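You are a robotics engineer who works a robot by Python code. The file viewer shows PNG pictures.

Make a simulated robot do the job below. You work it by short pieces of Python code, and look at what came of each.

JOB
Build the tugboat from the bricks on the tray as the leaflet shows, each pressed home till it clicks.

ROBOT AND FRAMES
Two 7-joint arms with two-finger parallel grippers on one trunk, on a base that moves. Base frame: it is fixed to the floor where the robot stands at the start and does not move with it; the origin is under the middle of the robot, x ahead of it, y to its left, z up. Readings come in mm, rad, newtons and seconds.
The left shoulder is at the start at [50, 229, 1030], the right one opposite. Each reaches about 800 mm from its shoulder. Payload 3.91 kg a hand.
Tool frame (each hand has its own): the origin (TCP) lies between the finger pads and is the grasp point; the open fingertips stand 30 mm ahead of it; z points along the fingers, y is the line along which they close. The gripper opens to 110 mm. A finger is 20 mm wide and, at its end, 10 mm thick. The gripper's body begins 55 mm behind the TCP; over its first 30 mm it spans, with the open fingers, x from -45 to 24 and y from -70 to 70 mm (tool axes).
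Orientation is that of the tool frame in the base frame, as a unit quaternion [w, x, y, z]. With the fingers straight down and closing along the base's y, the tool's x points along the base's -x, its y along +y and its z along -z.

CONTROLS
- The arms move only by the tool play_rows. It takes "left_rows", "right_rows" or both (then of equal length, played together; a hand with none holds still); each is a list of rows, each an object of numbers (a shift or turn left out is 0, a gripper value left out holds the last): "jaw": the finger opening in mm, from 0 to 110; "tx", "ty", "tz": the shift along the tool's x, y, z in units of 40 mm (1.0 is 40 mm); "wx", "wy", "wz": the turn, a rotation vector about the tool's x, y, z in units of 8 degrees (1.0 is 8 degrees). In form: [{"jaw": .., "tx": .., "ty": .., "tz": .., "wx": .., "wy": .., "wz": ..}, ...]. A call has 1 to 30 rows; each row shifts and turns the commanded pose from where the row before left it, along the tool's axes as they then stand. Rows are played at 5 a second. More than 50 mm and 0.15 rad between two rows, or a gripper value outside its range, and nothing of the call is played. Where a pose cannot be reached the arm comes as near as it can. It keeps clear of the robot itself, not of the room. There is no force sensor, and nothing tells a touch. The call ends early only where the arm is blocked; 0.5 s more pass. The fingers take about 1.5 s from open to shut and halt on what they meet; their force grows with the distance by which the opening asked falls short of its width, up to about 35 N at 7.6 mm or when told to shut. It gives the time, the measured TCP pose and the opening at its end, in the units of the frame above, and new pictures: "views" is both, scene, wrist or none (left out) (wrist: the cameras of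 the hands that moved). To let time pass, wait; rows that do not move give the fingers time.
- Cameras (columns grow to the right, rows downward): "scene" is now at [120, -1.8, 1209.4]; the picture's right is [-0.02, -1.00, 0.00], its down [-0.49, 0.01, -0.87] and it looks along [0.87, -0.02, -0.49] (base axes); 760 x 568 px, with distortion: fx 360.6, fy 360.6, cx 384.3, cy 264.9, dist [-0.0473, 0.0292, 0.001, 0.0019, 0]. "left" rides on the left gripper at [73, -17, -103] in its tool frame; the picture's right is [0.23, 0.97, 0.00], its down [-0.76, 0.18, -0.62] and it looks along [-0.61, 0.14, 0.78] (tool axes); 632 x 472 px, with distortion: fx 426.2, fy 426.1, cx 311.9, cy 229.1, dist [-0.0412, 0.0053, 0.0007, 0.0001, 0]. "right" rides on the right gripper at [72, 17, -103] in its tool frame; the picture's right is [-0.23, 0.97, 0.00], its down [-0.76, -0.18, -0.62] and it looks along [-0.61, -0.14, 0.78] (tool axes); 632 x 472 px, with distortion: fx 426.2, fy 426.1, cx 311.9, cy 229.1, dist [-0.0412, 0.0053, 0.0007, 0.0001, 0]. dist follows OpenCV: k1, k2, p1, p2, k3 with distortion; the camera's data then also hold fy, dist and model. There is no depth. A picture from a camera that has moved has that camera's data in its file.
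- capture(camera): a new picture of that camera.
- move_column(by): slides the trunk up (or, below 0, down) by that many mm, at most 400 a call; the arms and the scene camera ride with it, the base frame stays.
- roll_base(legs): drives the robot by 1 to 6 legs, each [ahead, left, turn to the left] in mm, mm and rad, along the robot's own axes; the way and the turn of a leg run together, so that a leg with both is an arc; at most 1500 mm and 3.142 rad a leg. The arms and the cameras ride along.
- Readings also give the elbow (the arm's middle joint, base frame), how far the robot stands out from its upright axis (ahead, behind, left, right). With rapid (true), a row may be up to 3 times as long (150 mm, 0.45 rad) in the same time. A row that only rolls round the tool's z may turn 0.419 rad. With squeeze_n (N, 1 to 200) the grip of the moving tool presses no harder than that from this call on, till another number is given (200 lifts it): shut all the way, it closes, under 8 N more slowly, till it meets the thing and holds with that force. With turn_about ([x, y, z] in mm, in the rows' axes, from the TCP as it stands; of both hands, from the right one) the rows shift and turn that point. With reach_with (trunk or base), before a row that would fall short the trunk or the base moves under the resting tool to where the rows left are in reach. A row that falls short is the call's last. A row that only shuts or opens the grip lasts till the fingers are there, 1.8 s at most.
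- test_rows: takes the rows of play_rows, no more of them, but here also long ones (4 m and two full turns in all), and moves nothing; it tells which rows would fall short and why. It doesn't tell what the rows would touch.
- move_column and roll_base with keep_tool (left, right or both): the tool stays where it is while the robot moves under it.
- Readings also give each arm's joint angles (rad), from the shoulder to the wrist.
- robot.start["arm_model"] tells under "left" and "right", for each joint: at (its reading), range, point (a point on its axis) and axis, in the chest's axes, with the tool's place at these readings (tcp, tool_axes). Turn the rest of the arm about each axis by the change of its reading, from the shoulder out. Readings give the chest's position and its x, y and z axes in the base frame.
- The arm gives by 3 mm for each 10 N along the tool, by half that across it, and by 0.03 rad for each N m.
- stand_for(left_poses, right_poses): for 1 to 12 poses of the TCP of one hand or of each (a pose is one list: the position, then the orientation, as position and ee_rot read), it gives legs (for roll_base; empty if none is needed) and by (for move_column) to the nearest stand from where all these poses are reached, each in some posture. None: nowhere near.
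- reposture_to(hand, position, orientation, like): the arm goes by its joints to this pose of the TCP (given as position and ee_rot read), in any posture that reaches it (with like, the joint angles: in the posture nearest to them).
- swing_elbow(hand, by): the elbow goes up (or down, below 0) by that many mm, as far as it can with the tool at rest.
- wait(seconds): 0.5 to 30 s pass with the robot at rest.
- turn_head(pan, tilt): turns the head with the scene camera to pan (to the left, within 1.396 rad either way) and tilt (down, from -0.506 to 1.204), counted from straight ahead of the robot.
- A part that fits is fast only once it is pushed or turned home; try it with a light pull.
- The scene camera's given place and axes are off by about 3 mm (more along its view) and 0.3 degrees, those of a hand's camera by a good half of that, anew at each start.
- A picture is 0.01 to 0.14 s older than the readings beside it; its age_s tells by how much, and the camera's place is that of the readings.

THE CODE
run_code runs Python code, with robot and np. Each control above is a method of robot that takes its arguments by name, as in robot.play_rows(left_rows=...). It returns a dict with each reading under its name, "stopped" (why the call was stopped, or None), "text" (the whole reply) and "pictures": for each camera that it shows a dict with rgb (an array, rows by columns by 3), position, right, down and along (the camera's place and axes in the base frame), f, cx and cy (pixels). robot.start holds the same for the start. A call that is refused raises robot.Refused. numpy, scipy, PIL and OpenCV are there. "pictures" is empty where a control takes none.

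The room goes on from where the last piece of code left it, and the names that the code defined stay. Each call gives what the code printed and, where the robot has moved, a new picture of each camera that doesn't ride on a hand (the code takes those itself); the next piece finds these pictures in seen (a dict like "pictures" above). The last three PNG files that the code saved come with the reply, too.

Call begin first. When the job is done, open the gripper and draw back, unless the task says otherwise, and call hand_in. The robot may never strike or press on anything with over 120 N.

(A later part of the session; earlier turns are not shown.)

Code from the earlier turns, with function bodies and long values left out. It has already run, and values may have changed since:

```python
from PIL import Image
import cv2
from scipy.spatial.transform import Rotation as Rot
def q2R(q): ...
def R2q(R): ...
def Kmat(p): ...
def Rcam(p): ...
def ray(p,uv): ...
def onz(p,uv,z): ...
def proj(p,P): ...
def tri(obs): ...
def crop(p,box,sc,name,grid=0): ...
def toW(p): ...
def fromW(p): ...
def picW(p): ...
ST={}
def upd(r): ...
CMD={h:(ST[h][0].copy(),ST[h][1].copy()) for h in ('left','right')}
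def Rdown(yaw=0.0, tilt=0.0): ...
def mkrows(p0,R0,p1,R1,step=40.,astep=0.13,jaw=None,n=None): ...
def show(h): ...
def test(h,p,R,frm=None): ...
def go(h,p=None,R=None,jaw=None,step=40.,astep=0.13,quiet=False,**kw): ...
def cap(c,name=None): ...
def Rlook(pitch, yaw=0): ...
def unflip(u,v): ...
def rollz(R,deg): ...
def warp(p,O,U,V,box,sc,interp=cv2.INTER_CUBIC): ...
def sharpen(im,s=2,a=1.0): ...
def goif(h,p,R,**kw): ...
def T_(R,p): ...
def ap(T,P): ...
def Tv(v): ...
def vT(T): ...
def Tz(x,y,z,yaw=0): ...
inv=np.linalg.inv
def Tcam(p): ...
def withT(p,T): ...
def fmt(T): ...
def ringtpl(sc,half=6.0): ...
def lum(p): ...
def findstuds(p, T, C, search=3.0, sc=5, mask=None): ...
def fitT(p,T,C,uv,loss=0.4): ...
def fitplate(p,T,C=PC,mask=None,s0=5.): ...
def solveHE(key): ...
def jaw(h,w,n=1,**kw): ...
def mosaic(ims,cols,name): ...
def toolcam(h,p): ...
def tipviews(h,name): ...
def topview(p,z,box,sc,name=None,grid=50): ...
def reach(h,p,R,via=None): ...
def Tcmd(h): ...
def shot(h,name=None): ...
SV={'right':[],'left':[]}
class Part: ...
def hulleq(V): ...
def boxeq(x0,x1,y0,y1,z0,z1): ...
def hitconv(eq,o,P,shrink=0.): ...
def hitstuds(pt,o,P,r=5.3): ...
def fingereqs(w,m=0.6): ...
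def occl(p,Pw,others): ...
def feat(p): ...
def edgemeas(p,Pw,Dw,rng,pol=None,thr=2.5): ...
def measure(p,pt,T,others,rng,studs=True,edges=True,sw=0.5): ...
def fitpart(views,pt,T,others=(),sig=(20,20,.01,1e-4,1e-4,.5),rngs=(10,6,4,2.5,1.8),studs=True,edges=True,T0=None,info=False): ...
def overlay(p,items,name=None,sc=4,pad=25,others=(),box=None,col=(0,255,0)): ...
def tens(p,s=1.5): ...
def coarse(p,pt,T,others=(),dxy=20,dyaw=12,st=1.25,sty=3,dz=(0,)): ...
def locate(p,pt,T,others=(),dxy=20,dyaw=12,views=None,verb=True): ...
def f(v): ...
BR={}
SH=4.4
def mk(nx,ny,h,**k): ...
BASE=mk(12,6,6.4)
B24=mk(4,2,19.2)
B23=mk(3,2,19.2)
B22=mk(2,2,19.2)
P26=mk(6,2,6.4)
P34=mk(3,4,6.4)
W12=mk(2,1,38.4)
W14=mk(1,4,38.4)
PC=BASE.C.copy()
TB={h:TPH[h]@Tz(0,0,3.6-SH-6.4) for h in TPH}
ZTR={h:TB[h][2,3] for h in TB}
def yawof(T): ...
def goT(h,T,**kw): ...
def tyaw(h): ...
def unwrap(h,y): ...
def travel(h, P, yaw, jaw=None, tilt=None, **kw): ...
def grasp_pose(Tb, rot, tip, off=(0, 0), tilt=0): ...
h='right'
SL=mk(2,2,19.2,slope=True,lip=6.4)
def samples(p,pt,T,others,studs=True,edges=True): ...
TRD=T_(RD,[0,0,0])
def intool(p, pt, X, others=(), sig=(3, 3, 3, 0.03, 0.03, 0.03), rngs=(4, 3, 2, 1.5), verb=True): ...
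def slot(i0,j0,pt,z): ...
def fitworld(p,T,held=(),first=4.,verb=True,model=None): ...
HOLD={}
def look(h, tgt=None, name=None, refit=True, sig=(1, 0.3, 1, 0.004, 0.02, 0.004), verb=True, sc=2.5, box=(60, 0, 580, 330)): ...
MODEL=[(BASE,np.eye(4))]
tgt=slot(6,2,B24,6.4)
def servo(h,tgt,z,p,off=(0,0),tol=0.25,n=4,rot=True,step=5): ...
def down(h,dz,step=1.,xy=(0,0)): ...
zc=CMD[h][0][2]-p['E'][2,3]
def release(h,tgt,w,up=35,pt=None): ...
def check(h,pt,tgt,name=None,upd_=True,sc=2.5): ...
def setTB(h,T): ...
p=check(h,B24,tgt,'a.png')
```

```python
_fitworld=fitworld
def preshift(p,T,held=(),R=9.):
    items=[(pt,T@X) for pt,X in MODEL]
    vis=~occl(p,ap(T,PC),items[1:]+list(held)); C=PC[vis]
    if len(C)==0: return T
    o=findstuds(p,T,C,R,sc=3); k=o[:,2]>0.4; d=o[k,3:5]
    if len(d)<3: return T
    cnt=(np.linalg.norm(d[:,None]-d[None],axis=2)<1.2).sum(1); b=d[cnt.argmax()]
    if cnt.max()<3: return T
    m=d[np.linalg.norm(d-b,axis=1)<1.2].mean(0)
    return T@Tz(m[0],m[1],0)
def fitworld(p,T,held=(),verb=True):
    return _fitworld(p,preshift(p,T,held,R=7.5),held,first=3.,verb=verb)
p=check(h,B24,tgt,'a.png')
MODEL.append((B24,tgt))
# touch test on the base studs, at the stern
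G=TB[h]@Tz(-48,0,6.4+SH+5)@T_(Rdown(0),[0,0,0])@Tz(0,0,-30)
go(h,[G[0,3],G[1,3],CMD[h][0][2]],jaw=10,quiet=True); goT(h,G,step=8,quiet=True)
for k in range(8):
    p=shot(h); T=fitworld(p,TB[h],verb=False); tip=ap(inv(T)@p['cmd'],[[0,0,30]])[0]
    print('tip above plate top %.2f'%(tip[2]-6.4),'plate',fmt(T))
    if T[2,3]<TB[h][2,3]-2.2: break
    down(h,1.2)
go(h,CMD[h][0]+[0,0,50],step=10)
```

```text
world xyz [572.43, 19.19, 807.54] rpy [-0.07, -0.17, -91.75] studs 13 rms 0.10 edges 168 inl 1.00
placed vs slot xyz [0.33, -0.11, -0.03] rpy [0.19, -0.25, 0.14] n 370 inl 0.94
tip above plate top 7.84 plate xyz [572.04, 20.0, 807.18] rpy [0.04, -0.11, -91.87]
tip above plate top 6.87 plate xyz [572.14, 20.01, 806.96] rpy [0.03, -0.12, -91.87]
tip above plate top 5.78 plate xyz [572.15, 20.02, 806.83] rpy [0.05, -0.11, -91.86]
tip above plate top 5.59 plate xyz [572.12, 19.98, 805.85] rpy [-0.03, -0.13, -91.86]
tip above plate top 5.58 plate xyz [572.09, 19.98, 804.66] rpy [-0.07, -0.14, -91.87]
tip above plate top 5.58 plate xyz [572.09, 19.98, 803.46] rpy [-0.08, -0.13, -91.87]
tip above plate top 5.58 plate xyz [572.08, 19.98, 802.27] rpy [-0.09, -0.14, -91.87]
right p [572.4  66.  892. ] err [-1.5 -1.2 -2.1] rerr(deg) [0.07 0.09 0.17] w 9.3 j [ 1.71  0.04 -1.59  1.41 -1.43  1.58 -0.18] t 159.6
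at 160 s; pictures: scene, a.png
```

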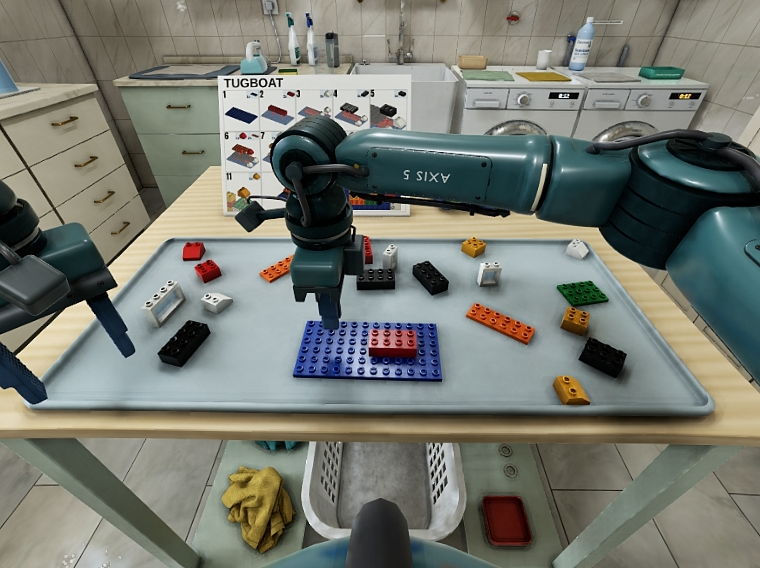

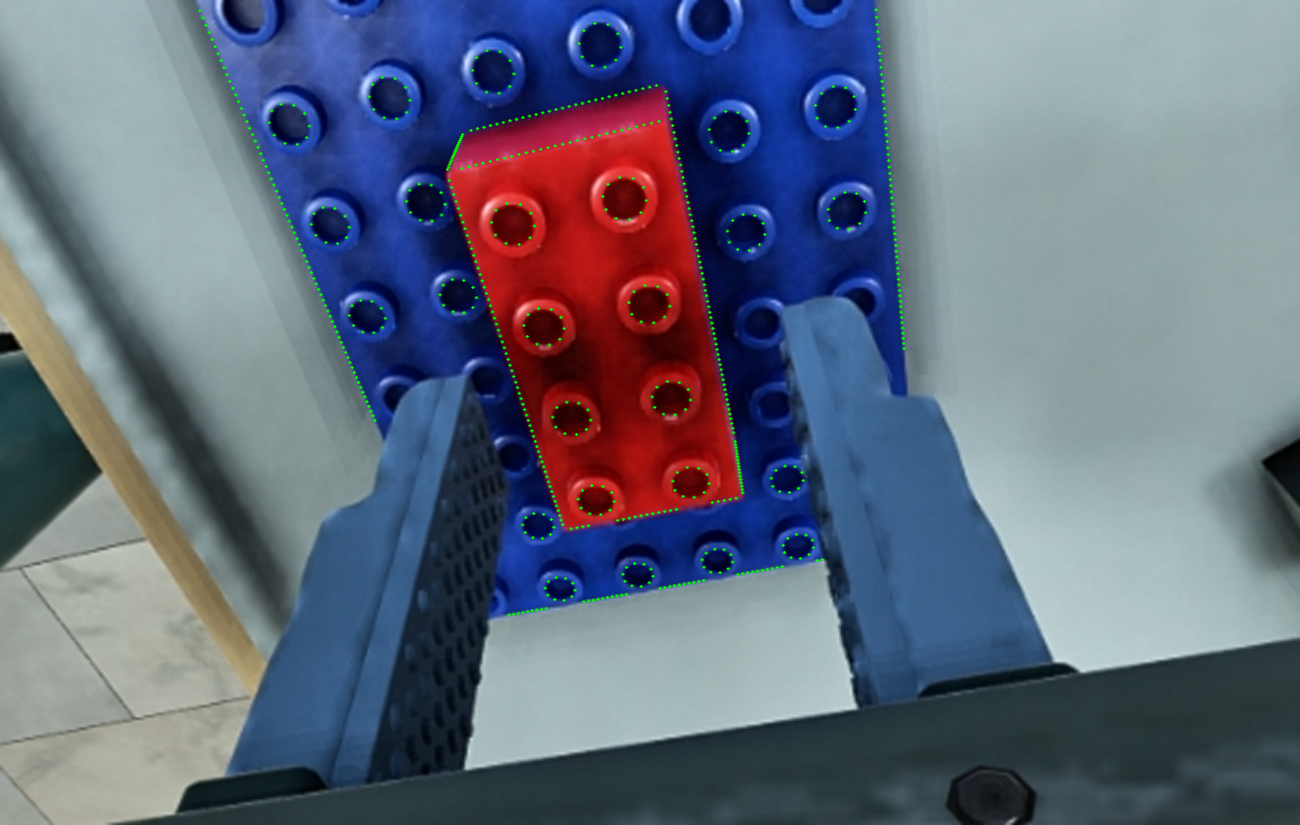

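```python
def park(h):
    s=1 if h=='left' else -1
    if CMD[h][0][2]<930: go(h,[CMD[h][0][0],CMD[h][0][1],950],step=25,quiet=True)
    return travel(h,[470,s*290,max(960,CMD[h][0][2])],s*45)
park('right')
h='left'
for P,y,t in [([560,290,930],0,0),([640,290,930],0,0),([740,320,925],0,8),([700,170,930],0,0),([740,30,925],0,8)]:
    if goif(h,P,Rdown(y,t),jaw=110): SV['left'].append(shot(h))
mosaic([cv2.resize(p['rgb'][:330],None,fx=1.2,fy=1.2,interpolation=cv2.INTER_CUBIC) for p in SV['left']],2,'a.png')
```

```text
right p [ 469.1 -288.1  957.5] err [-0.9  1.9 -2.5] rerr(deg) [ 0.05 -0.25  0.12] w 9.3 j [ 1.75  1.26 -1.34  2.2  -1.28  1.85 -1.36] t 163.2
left p [558.4 289.9 930.9] err [-1.6 -0.1  0.9] rerr(deg) [-0.28  0.31  0.35] w 110.1 j [ 1.64  1.08 -1.39  1.9  -1.45  1.79 -2.31] t 165.6
left p [640.7 288.9 931.2] err [ 0.7 -1.1  1.2] rerr(deg) [-0.2   0.55  0.23] w 110.1 j [ 1.65  0.87 -1.4   1.51 -1.52  1.81 -2.48] t 166.5
left p [739.6 320.7 922.7] err [-0.4  0.7 -2.3] rerr(deg) [-0.05  0.23  0.31] w 110.1 j [ 1.64  0.7  -1.41  1.08 -1.67  1.65 -2.76] t 167.5
left p [698.8 171.2 927.2] err [-1.2  1.2 -2.8] rerr(deg) [-0.1  -0.13  0.12] w 110.1 j [ 1.65  0.47 -1.4   1.2  -1.58  1.78 -2.41] t 168.7
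left p [739.5  33.7 926.9] err [-0.5  3.7  1.9] rerr(deg) [ 0.12 -0.1   0.19] w 110.1 j [ 1.67  0.07 -1.44  0.87 -1.69  1.64 -2.35] t 170.0
at 170 s; pictures: scene, a.png
```

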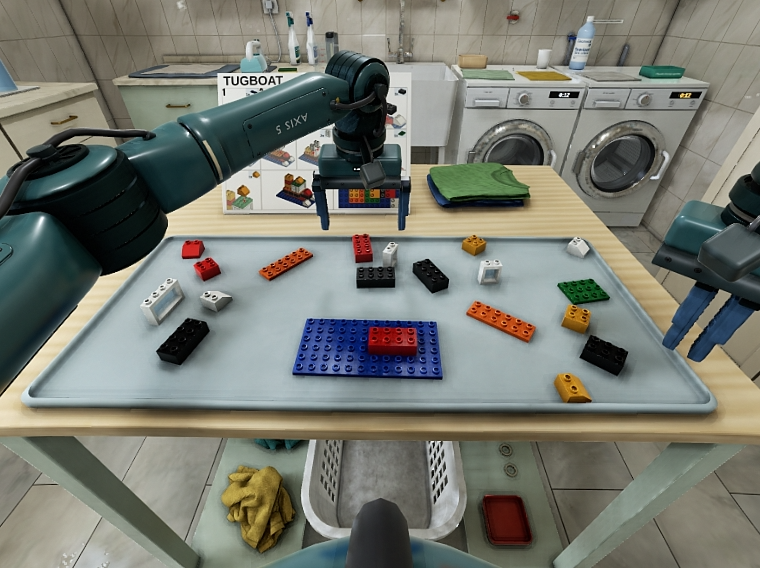

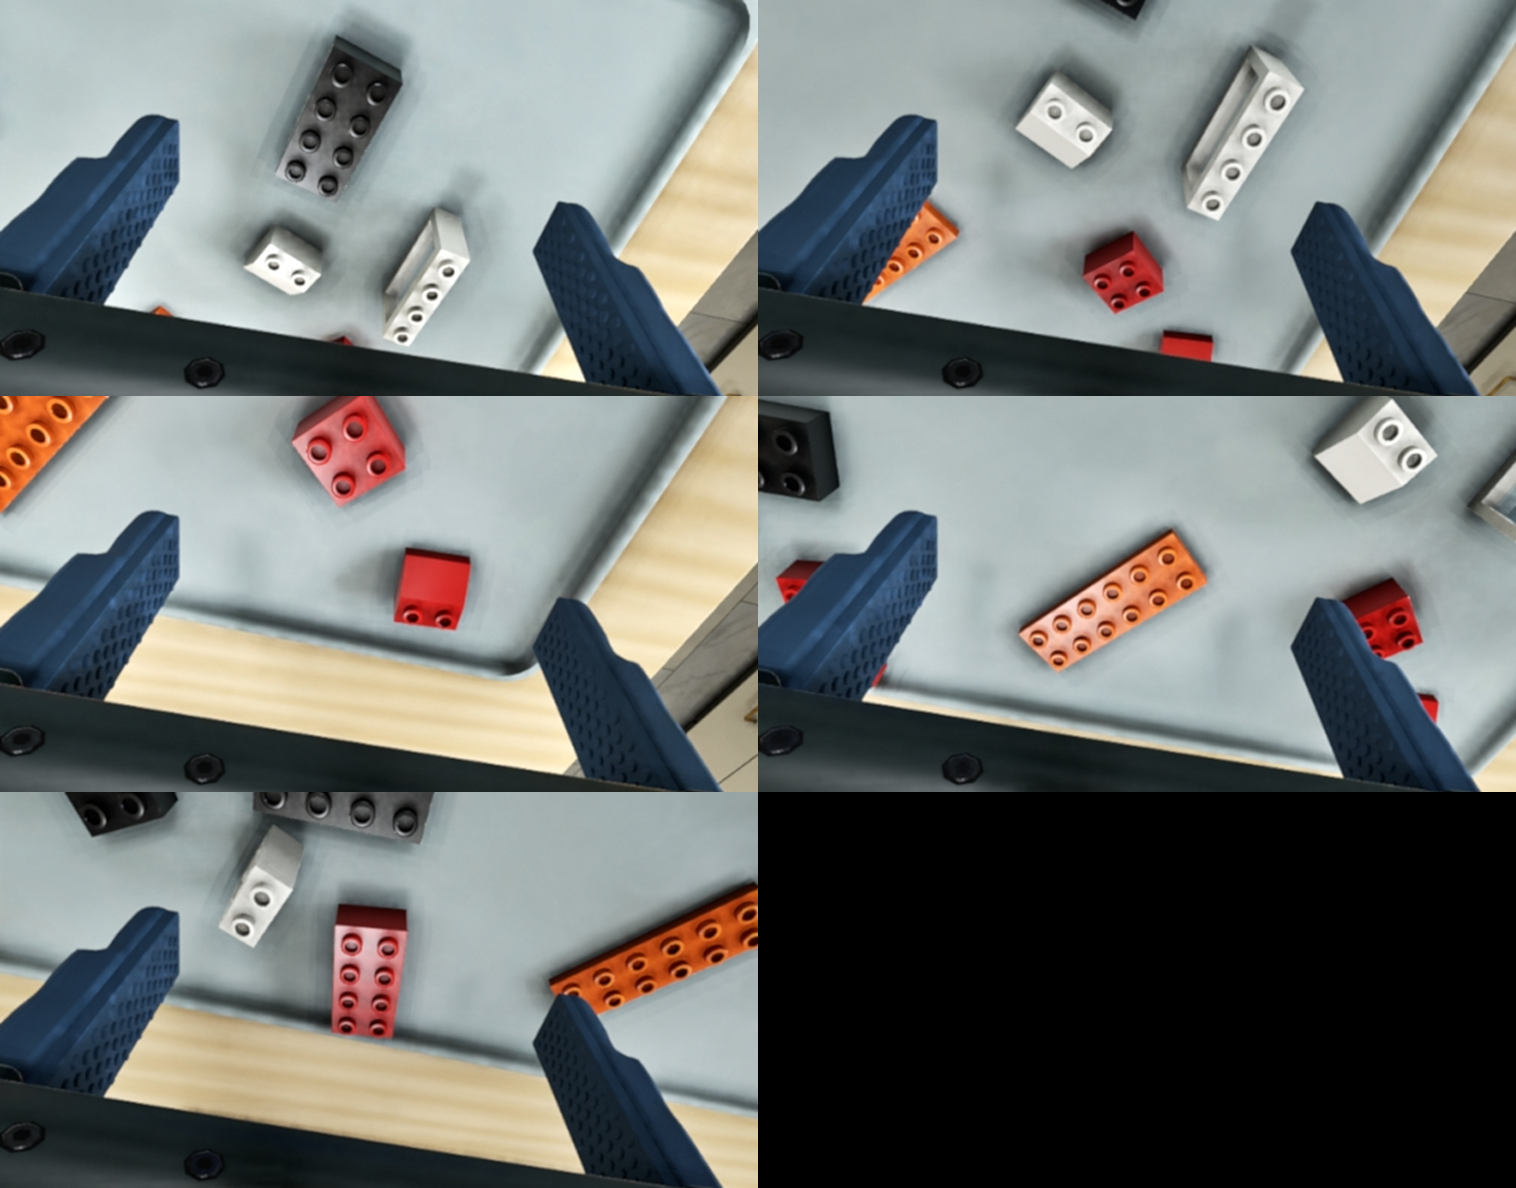

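```python
ims=[]
for nm,pt,hh,k,g in [('blkA',B24,'left',0,(578,278,-12)),('whA',SL,'left',1,(658,262,-30)),('win4',W14,'left',1,(645,342,75)),('red22',B22,'left',1,(735,310,45)),('rslope',SL,'left',2,(790,360,190)),('orA',P26,'left',3,(755,172,-45)),('redA',B24,'left',4,(795,42,8)),('winA',W12,'left',4,(755,-8,-12)),('green',P34,'right',2,(686,-324,11)),('whB',SL,'right',2,(806,-369,-134))]:
    print(nm,end=' '); p=SV[hh][k]; T=locate(p,pt,Tz(g[0],g[1],ZTR[hh],g[2]),dxy=15,dyaw=15); BR[nm]=(pt,T)
    im=overlay(p,[(pt,T)],sc=2.5,pad=12); ims.append(im[:380,:400])
mosaic(ims,4,'a.png')
for nm,pt in [('yelB',B22),('orB',P26),('blk23',B23),('yelA',B22),('winB',W12),('blkC',B24),('blkB',B24),('yslope',SL)]: BR[nm]=(pt,BR[nm][1])
BR.pop('redB',None)
def plan(extra=(),name='b.png',sc=1.7):
    im=np.full((int(400*sc),int(860*sc),3),230,np.uint8)
    px=lambda P:np.c_[(440-P[:,1])*sc,(860-P[:,0])*sc].round().astype(np.int32)
    for nm,(pt,T) in list(BR.items())+[('base',(BASE,TB['left']))]:
        c=ap(T,[[-pt.a,-pt.b,0],[pt.a,-pt.b,0],[pt.a,pt.b,0],[-pt.a,pt.b,0]]); cv2.polylines(im,[px(c)],True,(0,0,0),1)
        q=px(ap(T,[[0,0,0],[pt.a,0,0]])); cv2.line(im,tuple(map(int,q[0])),tuple(map(int,q[1])),(255,0,0),1); cv2.putText(im,nm,tuple(map(int,q[0]+[-20,0])),0,0.45,(0,0,200),1)
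    for c in extra: cv2.polylines(im,[px(np.array(c))],True,(0,160,0),1)
    Image.fromarray(im).save(name)
plan()
```

```text
blkA xyz [577.21, 277.47, 803.96] rpy [0.0, -0.0, -14.65] n 320 inl 0.81 med 0.32
whA xyz [661.64, 264.26, 803.96] rpy [0.0, -0.0, -26.2] n 223 inl 0.75 med 0.33
win4 xyz [644.0, 337.27, 803.96] rpy [-0.0, 0.0, 78.43] n 383 inl 0.90 med 0.23
red22 xyz [737.41, 308.64, 803.96] rpy [-0.0, -0.0, 44.67] n 272 inl 0.92 med 0.21
rslope xyz [799.16, 359.88, 803.96] rpy [0.0, -0.0, -176.19] n 213 inl 0.91 med 0.15
orA xyz [763.52, 173.84, 803.97] rpy [0.0, -0.0, -41.59] n 575 inl 0.78 med 0.39
redA xyz [800.76, 37.74, 803.96] rpy [-0.0, -0.0, 8.14] n 387 inl 0.77 med 0.35
winA xyz [760.28, -13.89, 803.96] rpy [-0.0, -0.0, -23.5] n 208 inl 0.76 med 0.19
green xyz [689.47, -327.53, 805.53] rpy [-0.0, -0.0, 10.61] n 460 inl 0.98 med 0.13
whB xyz [808.54, -369.94, 805.53] rpy [0.0, 0.0, -134.36] n 211 inl 0.85 med 0.23
at 170 s; pictures: a.png, b.png
```

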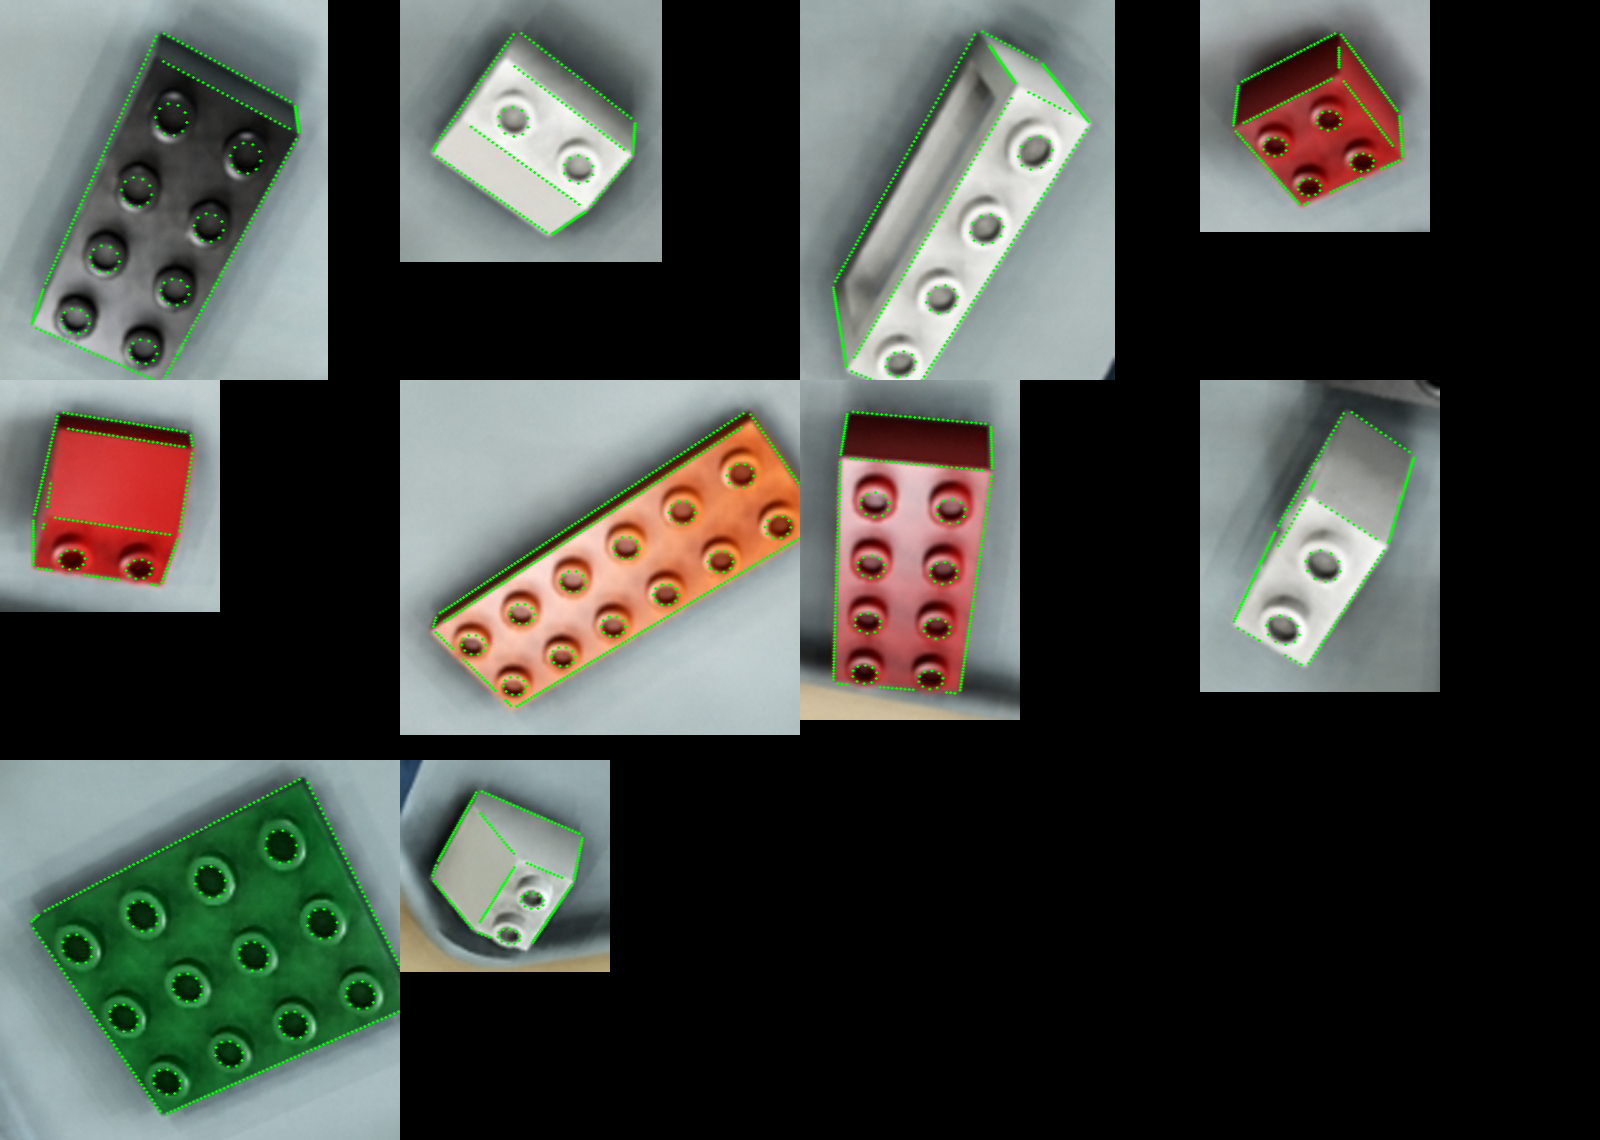

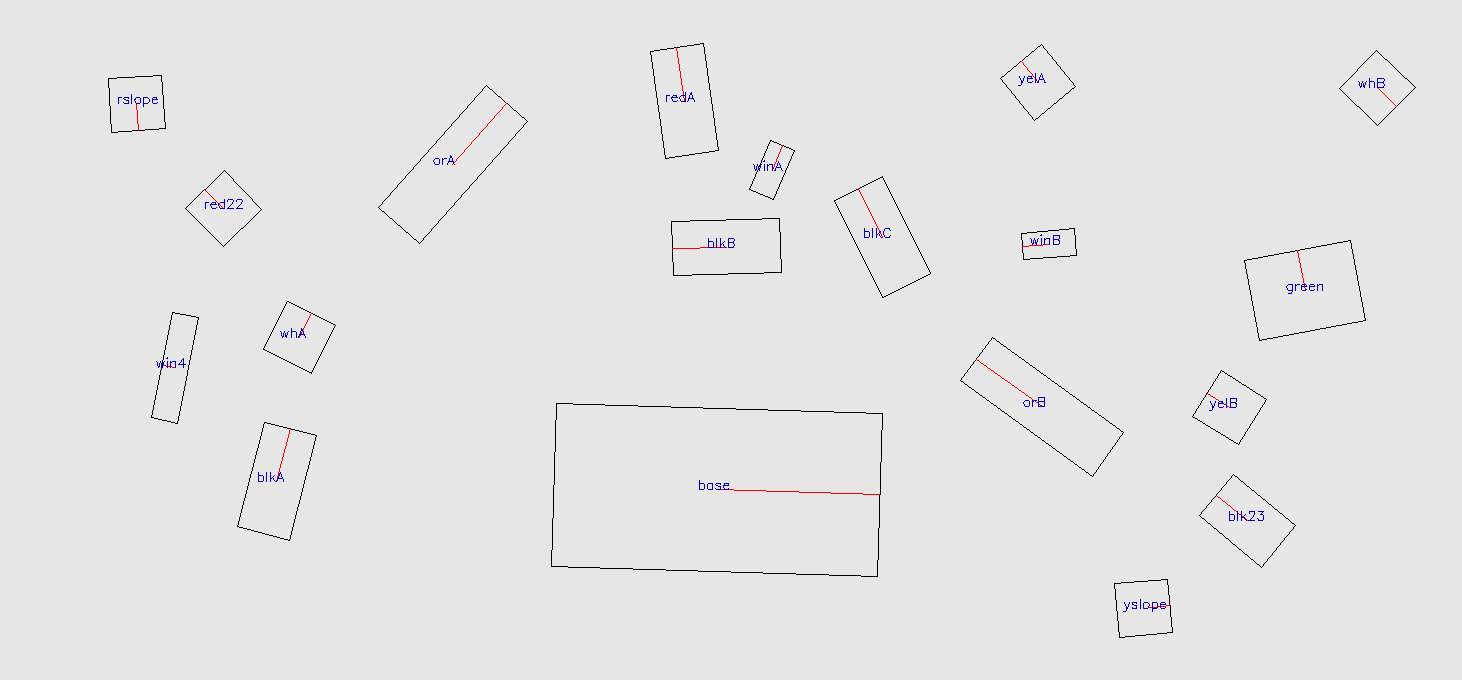

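```python
lib5=r'''
def others_on_tray(nm): return [v for k,v in BR.items() if k!=nm]
def approach(h,nm,rot,tip,wopen,off=(0,0),tilt=0,hover=None,name='a.png',pt=None,Tb=None):
    pt=pt or BR[nm][0]; Tb=BR[nm][1] if Tb is None else Tb
    Tb=Tz(Tb[0,3],Tb[1,3],ZTR[h],yawof(Tb)); oth=others_on_tray(nm)
    G=grasp_pose(Tb,rot,tip,off,tilt); hover=hover or (pt.h+SH+14-tip)
    R=G[:3,:3]; yaw=yawof(Tb)+rot; tl=R@Rdown(yaw).T
    ztr=max(G[2,3]+hover+15,SAFE[0])
    if CMD[h][0][2]<ztr-5:
        if not go(h,[CMD[h][0][0],CMD[h][0][1],ztr],step=20,quiet=True): return None
    if not travel(h,[G[0,3],G[1,3],ztr],yaw,jaw=wopen,tilt=tl): return None
    p=shot(h); Tb1=coarse(p,pt,Tb,dxy=10,dyaw=6)
    Tb1,inf=fitpart([p],pt,Tb1,oth,rngs=(4,3,2,1.5),info=True); print('high ',fmt(Tb1),inf['n'],'%.2f'%inf['inl'])
    ims=[overlay(p,[(pt,Tb1)],sc=1.6,box=(100,0,540,330))]
    if inf['inl']<0.6 or inf['n']<90: mosaic(ims,2,name); print('BAD FIT'); return None
    G=grasp_pose(Tb1,rot,tip,off,tilt)
    if not goif(h,G[:3,3]+[0,0,hover],G[:3,:3],step=12,quiet=True): return None
    p=shot(h); Tb2,inf=fitpart([p],pt,coarse(p,pt,Tb1,dxy=5,dyaw=3),oth,sig=(20,20,1.,1e-4,1e-4,.5),rngs=(4,3,2,1.5),info=True); print('hover',fmt(Tb2),inf['n'],'%.2f'%inf['inl'])
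    ims.append(overlay(p,[(pt,Tb2)],sc=1.6,box=(100,0,540,330))); mosaic(ims,2,name)
    if inf['inl']<0.6 or inf['n']<90: print('BAD FIT'); return None
    BR[nm]=(pt,Tb2)
    return dict(h=h,nm=nm,pt=pt,Tb=Tb2,rot=rot,tip=tip,off=off,tilt=tilt,hover=hover,oth=oth,ims=ims)
def descend(A,tol=0.7,pre=0.,name='a.png'):
    h,pt=A['h'],A['pt']; gp=lambda T:grasp_pose(T,A['rot'],A['tip'],A['off'],A['tilt'])
    G=gp(A['Tb'])
    if not goif(h,G[:3,3]+[0,0,A['hover']],G[:3,:3],quiet=True): return False
    if not goif(h,G[:3,3]+[0,0,pre],G[:3,:3],step=7,quiet=True): return False
    for k in range(4):
        p=shot(h); T,inf=fitpart([p],pt,A['Tb'],A['oth'],sig=(5,5,2,.004,.004,.1),rngs=(6,4,3,2,1.5),info=True); A['Tb']=T
        T=Tz(*T[:3,3],yawof(T)); G=gp(T); e=inv(G)@p['cmd']; print('grasp err',fmt(e),inf['n'],'%.2f'%inf['inl'])
        if inf['inl']<0.6: print('BAD FIT'); overlay(p,[(pt,T)],name,sc=2,box=(100,0,540,330)); return False
        if abs(e[0,3])<tol*1.3 and abs(e[1,3])<tol*1.5 and abs(e[2,3])<tol: break
        if k<3: goif(h,G[:3,3],G[:3,:3],step=3,quiet=True)
    A['X']=inv(p['cmd'])@T; A['ims'].append(overlay(p,[(pt,T)],sc=1.6,box=(100,0,540,330))); mosaic(A['ims'],2,name)
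    return True
def grab(A,lift=45,name='a.png',**kw):
    h,pt=A['h'],A['pt']; print('width',jaw(h,0,**kw))
    X=A['X'].copy(); X[1,3]-=(X@np.r_[A['off'][0],A['off'][1],0,1])[1]
    go(h,CMD[h][0]+[0,0,8],step=4,quiet=True); go(h,CMD[h][0]+[0,0,lift-8],step=12,quiet=True)
    p=shot(h); X=intool(p,pt,X,sig=(2,1,.7,.004,.01,.02),rngs=(5,3,2,1.5)); print('width',ST[h+'_w'])
    HOLD[h]=(pt,X); BR.pop(A['nm'],None)
    A['ims'].append(overlay(p,[(pt,p['cmd']@X)],sc=1.6,box=(100,0,540,330))); mosaic(A['ims'],2,name)
    return X
def putdown(h,nm,x,y,yaw,wopen,ztr=None,press=0.5):
    pt,X=HOLD[h]; Tb=Tz(x,y,ZTR[h],yaw); G=Tb@inv(X); R=G[:3,:3]; ty=np.degrees(np.arctan2(-R[0,1],R[1,1]))
    z=ztr or max(CMD[h][0][2],G[2,3]+55)
    if CMD[h][0][2]<z-3: go(h,[CMD[h][0][0],CMD[h][0][1],z],step=15,quiet=True)
    if not travel(h,[G[0,3],G[1,3],z],ty,tilt=R@Rdown(ty).T): return False
    go(h,G[:3,3]+[0,0,8],R,step=15,quiet=True); go(h,G[:3,3]-[0,0,press+1],R,step=2.5)
    jaw(h,wopen); HOLD.pop(h); BR[nm]=(pt,Tb)
    go(h,CMD[h][0]+[0,0,pt.h+SH+15],step=10,quiet=True); return True
'''
open('lib5.py','w').write(lib5); exec(lib5)
SAFE=[895]
A=approach('left','redA',0,7,44,off=(-6,0),tilt=12)
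```

```text
left p [788.3  37.2 897.1] err [-0.4  1.2  2.1] rerr(deg) [-0.13 -0.11 -0.02] w 44.0 j [ 1.64 -0.08 -1.48  0.52 -1.75  1.52 -2.4 ] t 171.1
high  xyz [801.17, 39.25, 803.96] rpy [0.0, -0.0, 8.52] 380 0.79
hover xyz [802.39, 39.99, 803.0] rpy [0.0, -0.0, 8.17] 383 0.88
at 172 s; pictures: scene, a.png
```

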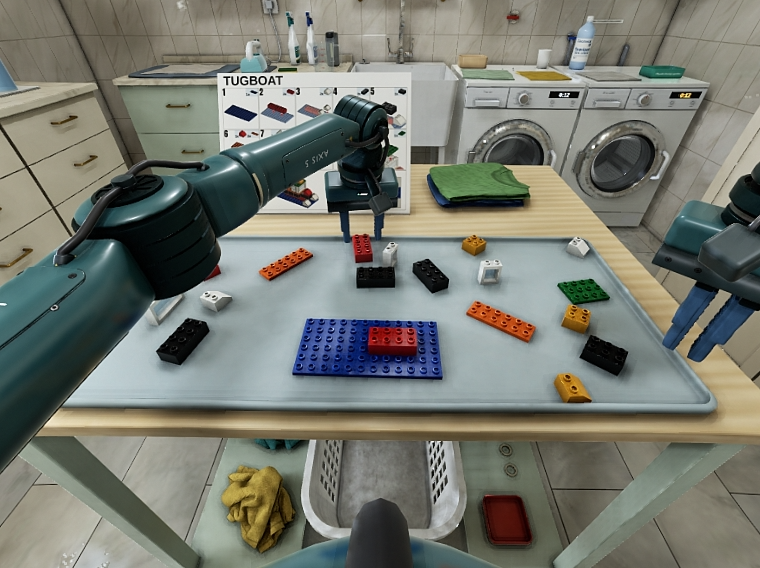

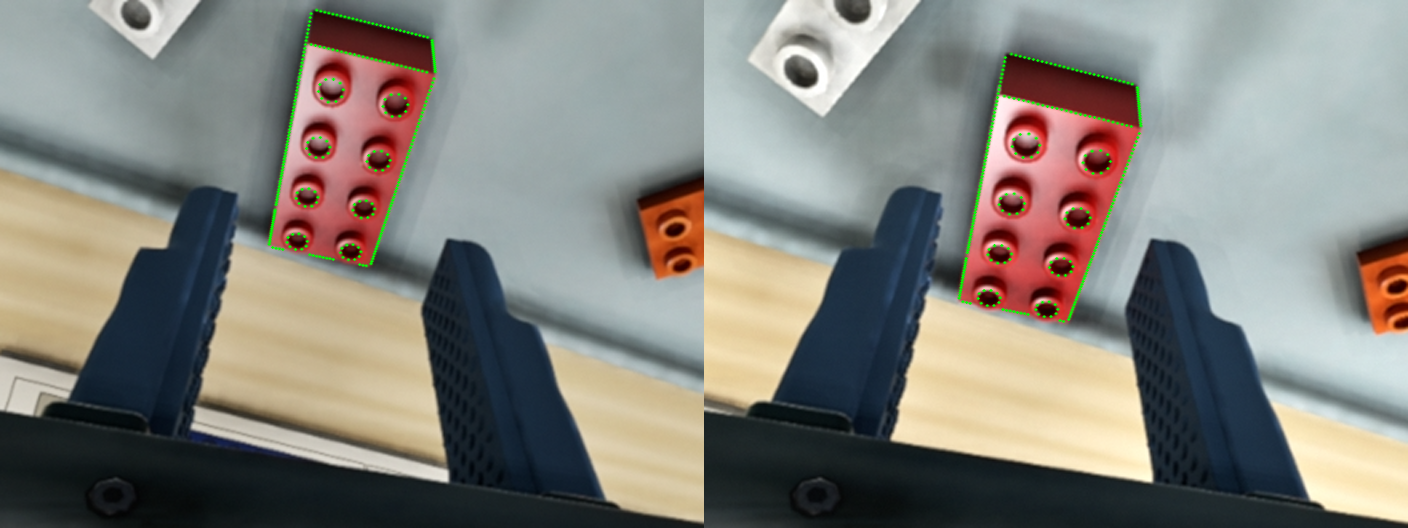

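```python
h='left'
if descend(A):
    grab(A,lift=55,name='b.png')
    if ST['left_w']>25 and putdown(h,'redA',570,185,8,46):
        A=approach(h,'redA',0,8,46)
```

```text
grasp err xyz [0.38, 0.17, 0.47] rpy [-0.0, -0.0, -0.01] 383 0.87
width 30.4
in hand xyz [5.05, 0.14, -37.3] rpy [-0.19, 11.58, -0.33] n 296 inl 0.86
width 30.4
left p [556.3 182.3 895.2] err [-1.4 -0.7  0.7] rerr(deg) [-0.14  0.06  0.29] w 30.4 j [ 1.61  0.86 -1.44  2.09 -1.67  1.66 -1.78] t 178.5
left p [557.3 182.9 839.9] err [-0.4 -0.1  1.9] rerr(deg) [-0.06 -0.29  0.28] w 30.4 j [ 1.52  0.87 -1.53  2.1  -1.8   1.55 -1.76] t 180.7
left p [569.  184.3 897.3] err [-1.  -0.7  2.3] rerr(deg) [-0.22 -0.05  0.07] w 45.7 j [ 1.6   0.8  -1.43  1.89 -1.5   1.72 -1.91] t 183.9
high  xyz [569.46, 185.18, 803.96] rpy [0.0, 0.0, 8.23] 395 0.96
hover xyz [570.72, 185.14, 804.39] rpy [0.0, -0.0, 8.48] 389 0.95
at 185 s; pictures: scene, b.png, a.png
```

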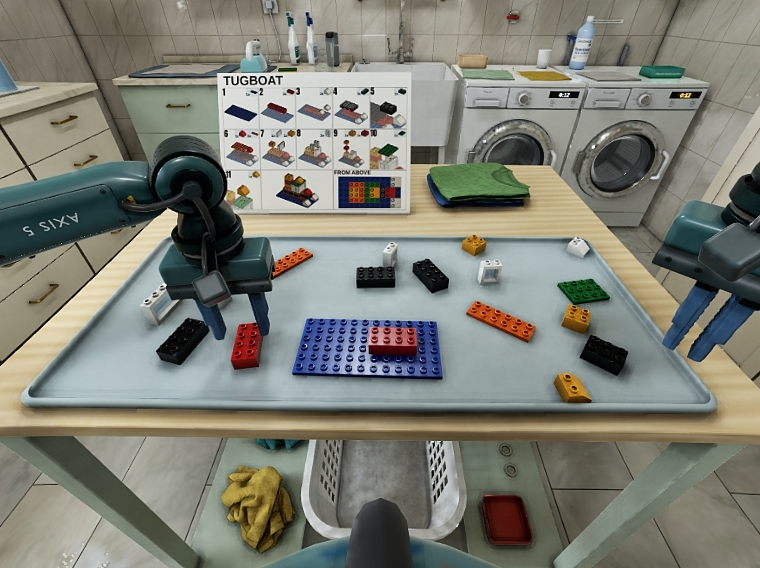

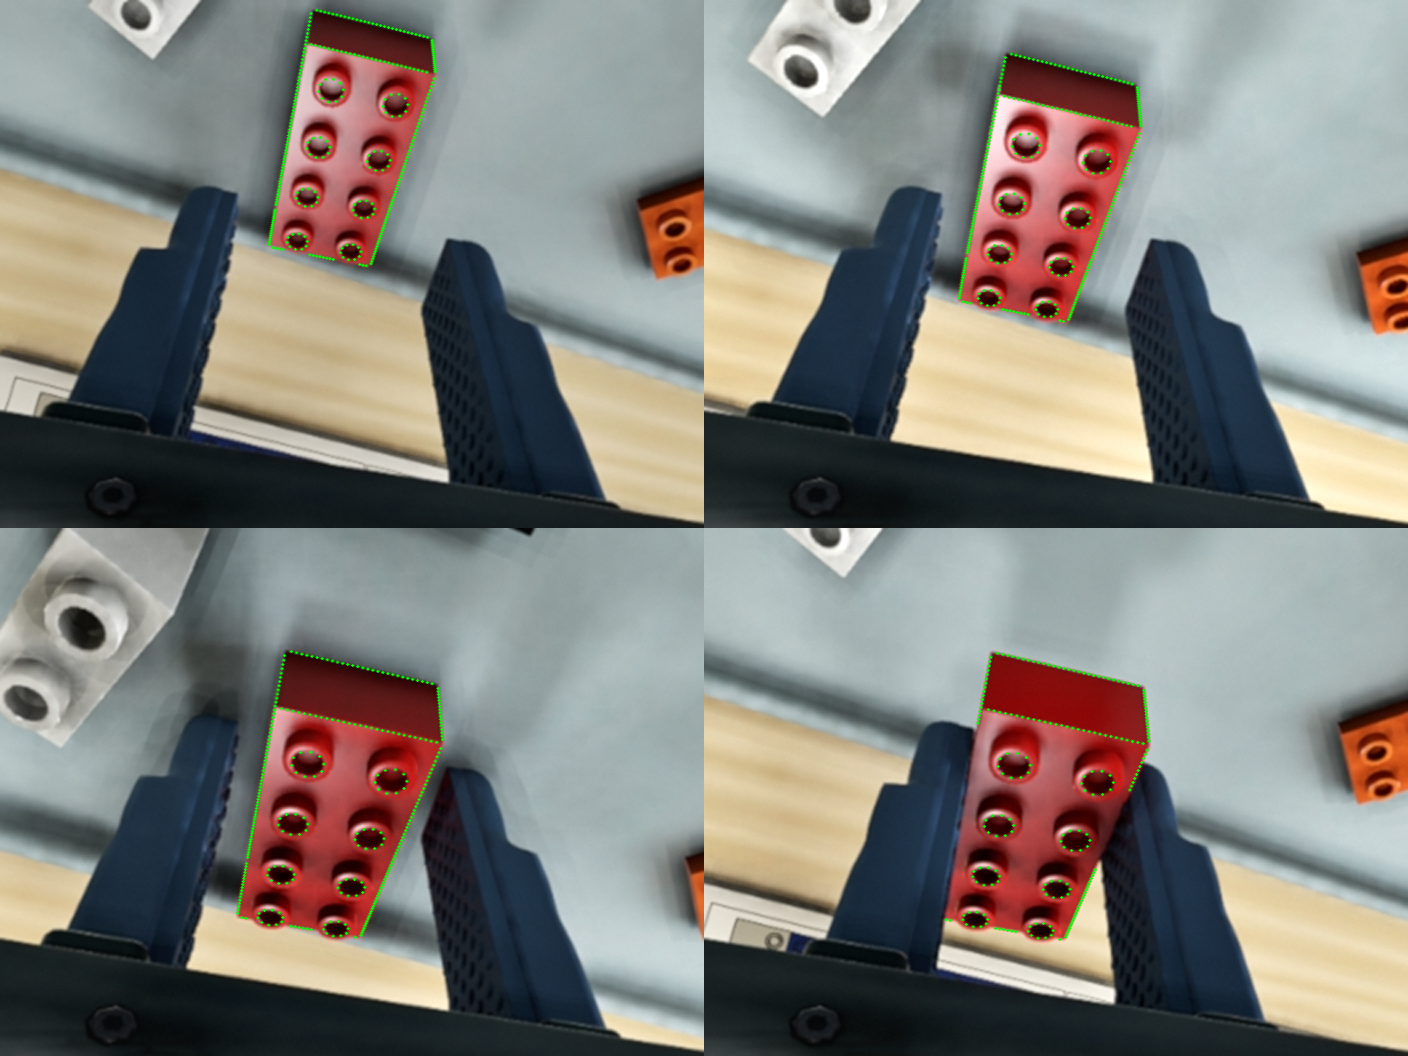

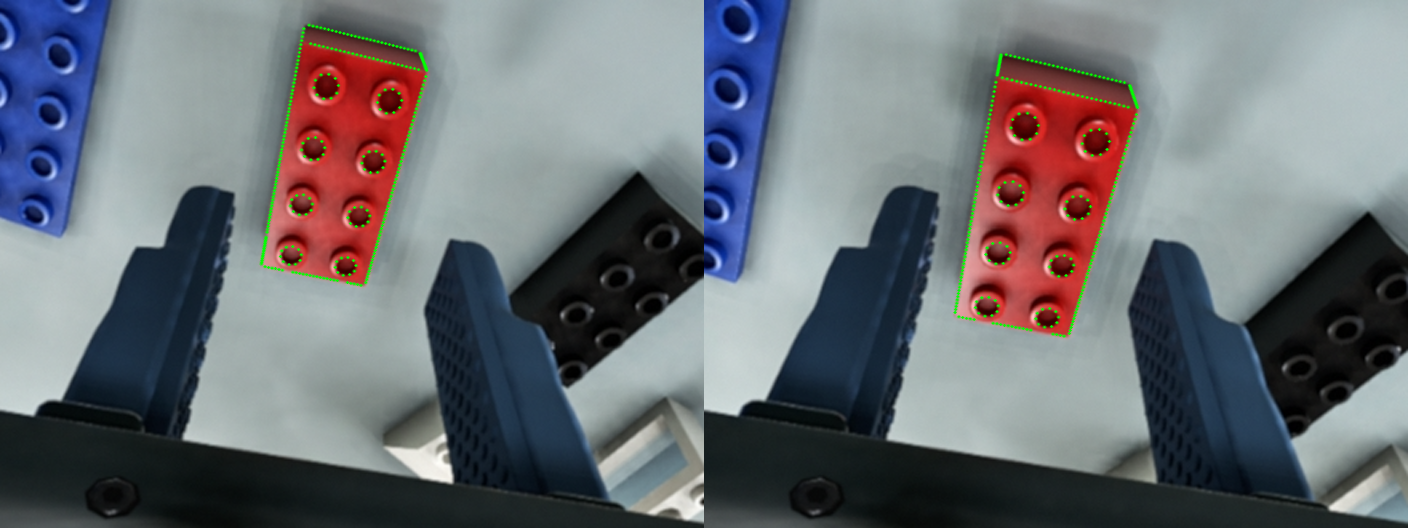

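```python
def hoverat(h,tgt,z,off=(0,0),ztr=None):
    pt,X=HOLD[h]; G=TB[h]@tgt@Tz(off[0],off[1],z)@inv(X); yaw=np.degrees(np.arctan2(-G[1,0],-G[0,0])); R=Rdown(yaw)
    P=(TB[h]@tgt@Tz(off[0],off[1],z))[:3,3]-R@X[:3,3]
    top=max([Y[2,3]+q.h+SH for q,Y in MODEL]+[43])
    ztr=ztr or max(P[2]+10,ZTR[h]+top+15+X[2,3])
    if CMD[h][0][2]<ztr-3: go(h,[CMD[h][0][0],CMD[h][0][1],ztr],step=20,quiet=True)
    if not travel(h,[P[0],P[1],ztr],yaw): return None
    p=look(h,tgt,verb=False)
    setTB(h,p['TB']); P=(TB[h]@tgt@Tz(off[0],off[1],z))[:3,3]-R@X[:3,3]
    go(h,[P[0],P[1],ztr],R,quiet=True); go(h,P,R,step=10,quiet=True)
    return look(h,tgt,'a.png')
if descend(A):
    grab(A,name='b.png')
    tgt=slot(2,2,B24,6.4)@Tz(0,0,0,180)
    p=hoverat(h,tgt,28,off=(3,0))
```

```text
grasp err xyz [1.09, 0.22, -1.03] rpy [-0.0, -0.0, -0.25] 385 0.95
grasp err xyz [-1.15, 0.42, 0.57] rpy [0.0, 0.0, -0.31] 389 0.96
grasp err xyz [0.6, 0.4, 0.57] rpy [0.0, 0.0, 0.21] 386 0.94
width 30.3
in hand xyz [0.77, 0.11, -37.38] rpy [0.07, -0.18, -0.12] n 308 inl 0.92
width 30.3
left p [571.4  52.3 900.5] err [-1.9 -0.4  1.2] rerr(deg) [-0.32 -0.04  0.4 ] w 30.3 j [ 1.64  0.41 -1.47  1.71 -1.49  1.69 -0.29] t 193.7
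brick vs slot xyz [0.89, 0.3, 52.18] rpy [-0.1, -0.19, 0.27]
world xyz [573.19, 19.85, 805.1] rpy [0.01, -0.04, -91.92] studs 8 rms 0.07 edges 246 inl 0.93
in hand xyz [0.35, -0.08, -36.85] rpy [-0.13, 0.28, -0.09] n 311 inl 0.94
brick vs slot xyz [2.88, 0.5, 27.42] rpy [-0.13, 0.24, 0.17]
at 195 s; pictures: scene, b.png, a.png
```

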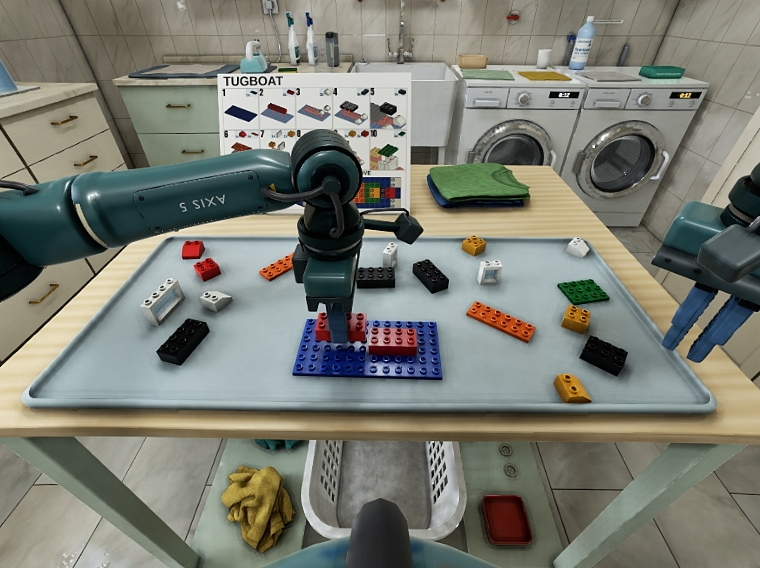

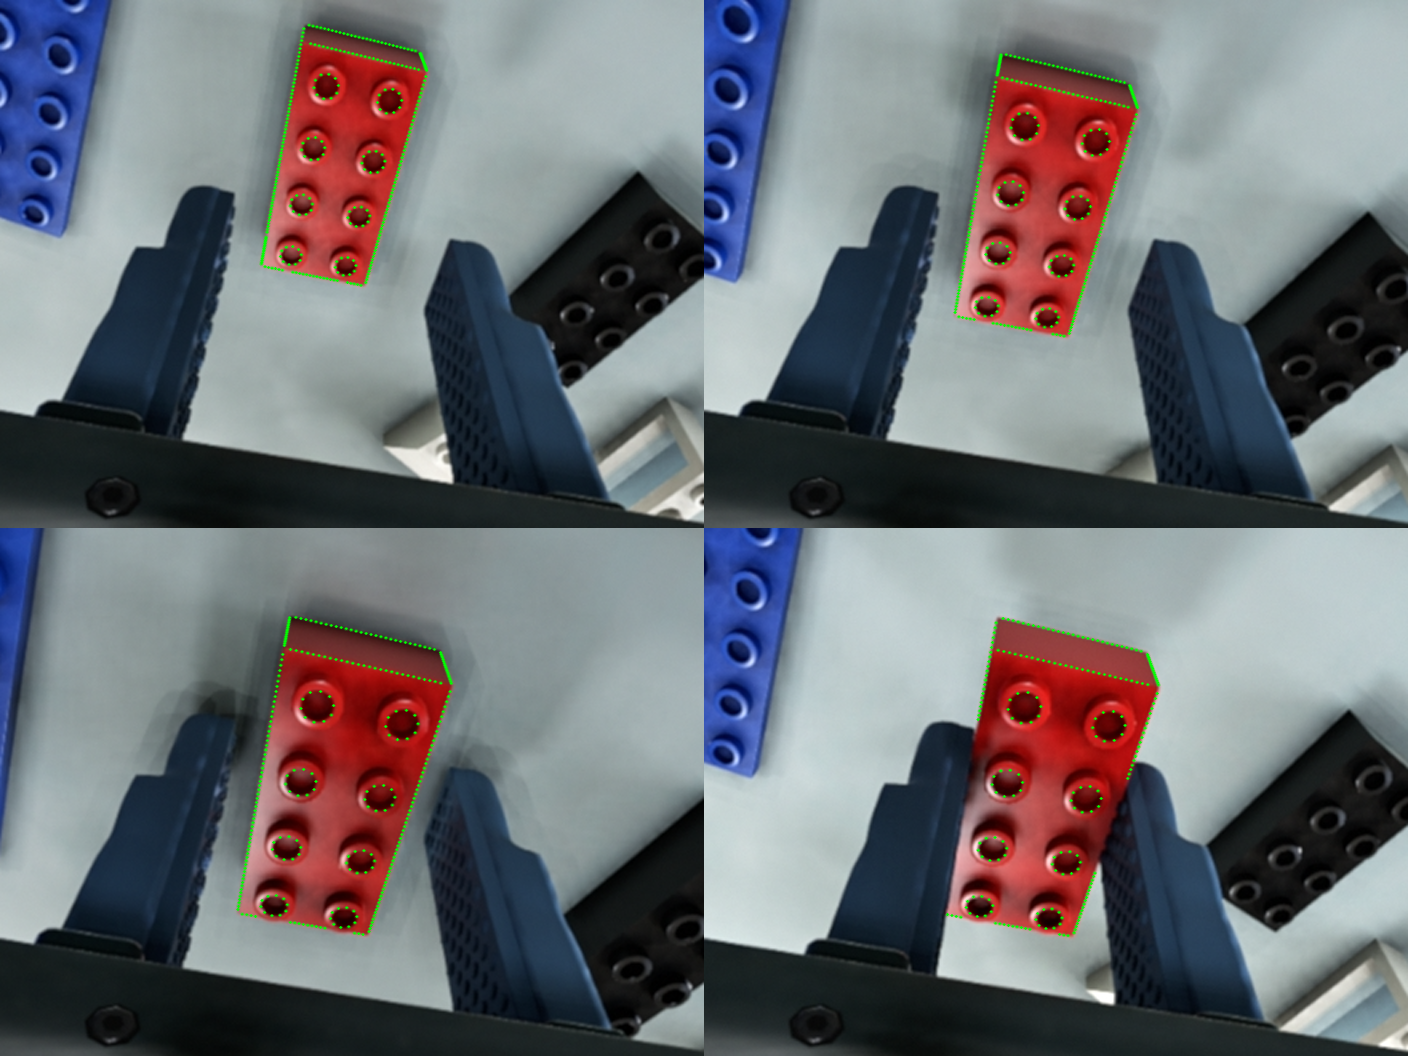

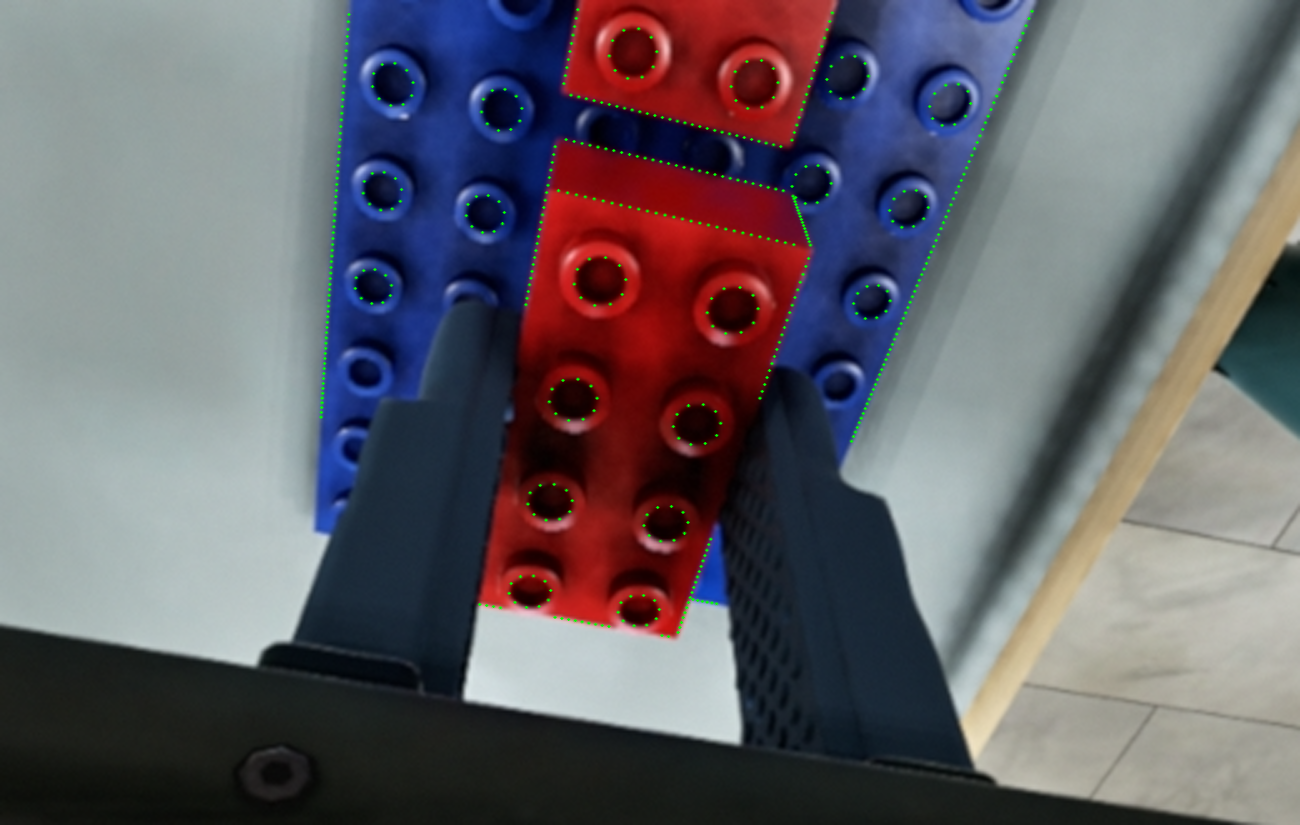

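```python
def rel(h,tgt,d,step=5,yaw=0):
    R=(TB[h]@tgt)[:3,:3]; go(h,CMD[h][0]+R@np.array(d,float),Rot.from_euler('z',yaw,degrees=True).as_matrix()@CMD[h][1],step=step,quiet=True)
print('steps of +0.3 in y')
for k in range(7): rel(h,tgt,[0,0.3,0]); p=look(h,tgt,verb=False,refit=False)
print('steps of -0.3 in y')
for k in range(7): rel(h,tgt,[0,-0.3,0]); p=look(h,tgt,verb=False,refit=False)
print('cycles')
for k in range(4):
    rel(h,tgt,[4,3,6]); rel(h,tgt,[-4,-3,0]); rel(h,tgt,[0,0,-6],step=3); p=look(h,tgt,verb=False,refit=False)
```

```text
steps of +0.3 in y
brick vs slot xyz [3.2, 0.64, 27.27] rpy [-0.0, -0.19, 0.13]
brick vs slot xyz [3.26, 0.68, 26.97] rpy [0.04, -0.2, 0.14]
brick vs slot xyz [3.24, 1.7, 26.88] rpy [0.07, -0.19, 0.15]
brick vs slot xyz [3.26, 1.72, 26.87] rpy [0.06, -0.22, 0.14]
brick vs slot xyz [3.29, 1.69, 26.85] rpy [0.07, -0.2, 0.16]
brick vs slot xyz [3.15, 2.7, 26.87] rpy [0.06, -0.2, 0.14]
brick vs slot xyz [3.22, 2.71, 26.89] rpy [0.06, -0.23, 0.14]
steps of -0.3 in y
brick vs slot xyz [3.28, 2.65, 26.83] rpy [0.08, -0.22, 0.15]
brick vs slot xyz [3.3, 1.91, 27.53] rpy [0.09, -0.21, 0.12]
brick vs slot xyz [3.55, 0.94, 27.22] rpy [0.05, -0.18, 0.16]
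brick vs slot xyz [3.49, 0.96, 27.2] rpy [0.05, -0.2, 0.16]
brick vs slot xyz [3.42, 1.0, 27.24] rpy [0.04, -0.19, 0.14]
brick vs slot xyz [3.4, 0.99, 27.25] rpy [0.04, -0.2, 0.13]
brick vs slot xyz [3.4, 0.98, 27.26] rpy [0.05, -0.19, 0.13]
cycles
brick vs slot xyz [3.36, -0.09, 26.91] rpy [0.07, -0.29, 0.13]
brick vs slot xyz [3.93, 0.96, 26.81] rpy [0.04, -0.21, 0.16]
brick vs slot xyz [3.26, 0.61, 27.16] rpy [0.02, -0.24, 0.13]
brick vs slot xyz [3.58, 0.8, 26.4] rpy [0.09, -0.18, 0.15]
at 208 s; pictures: scene
```

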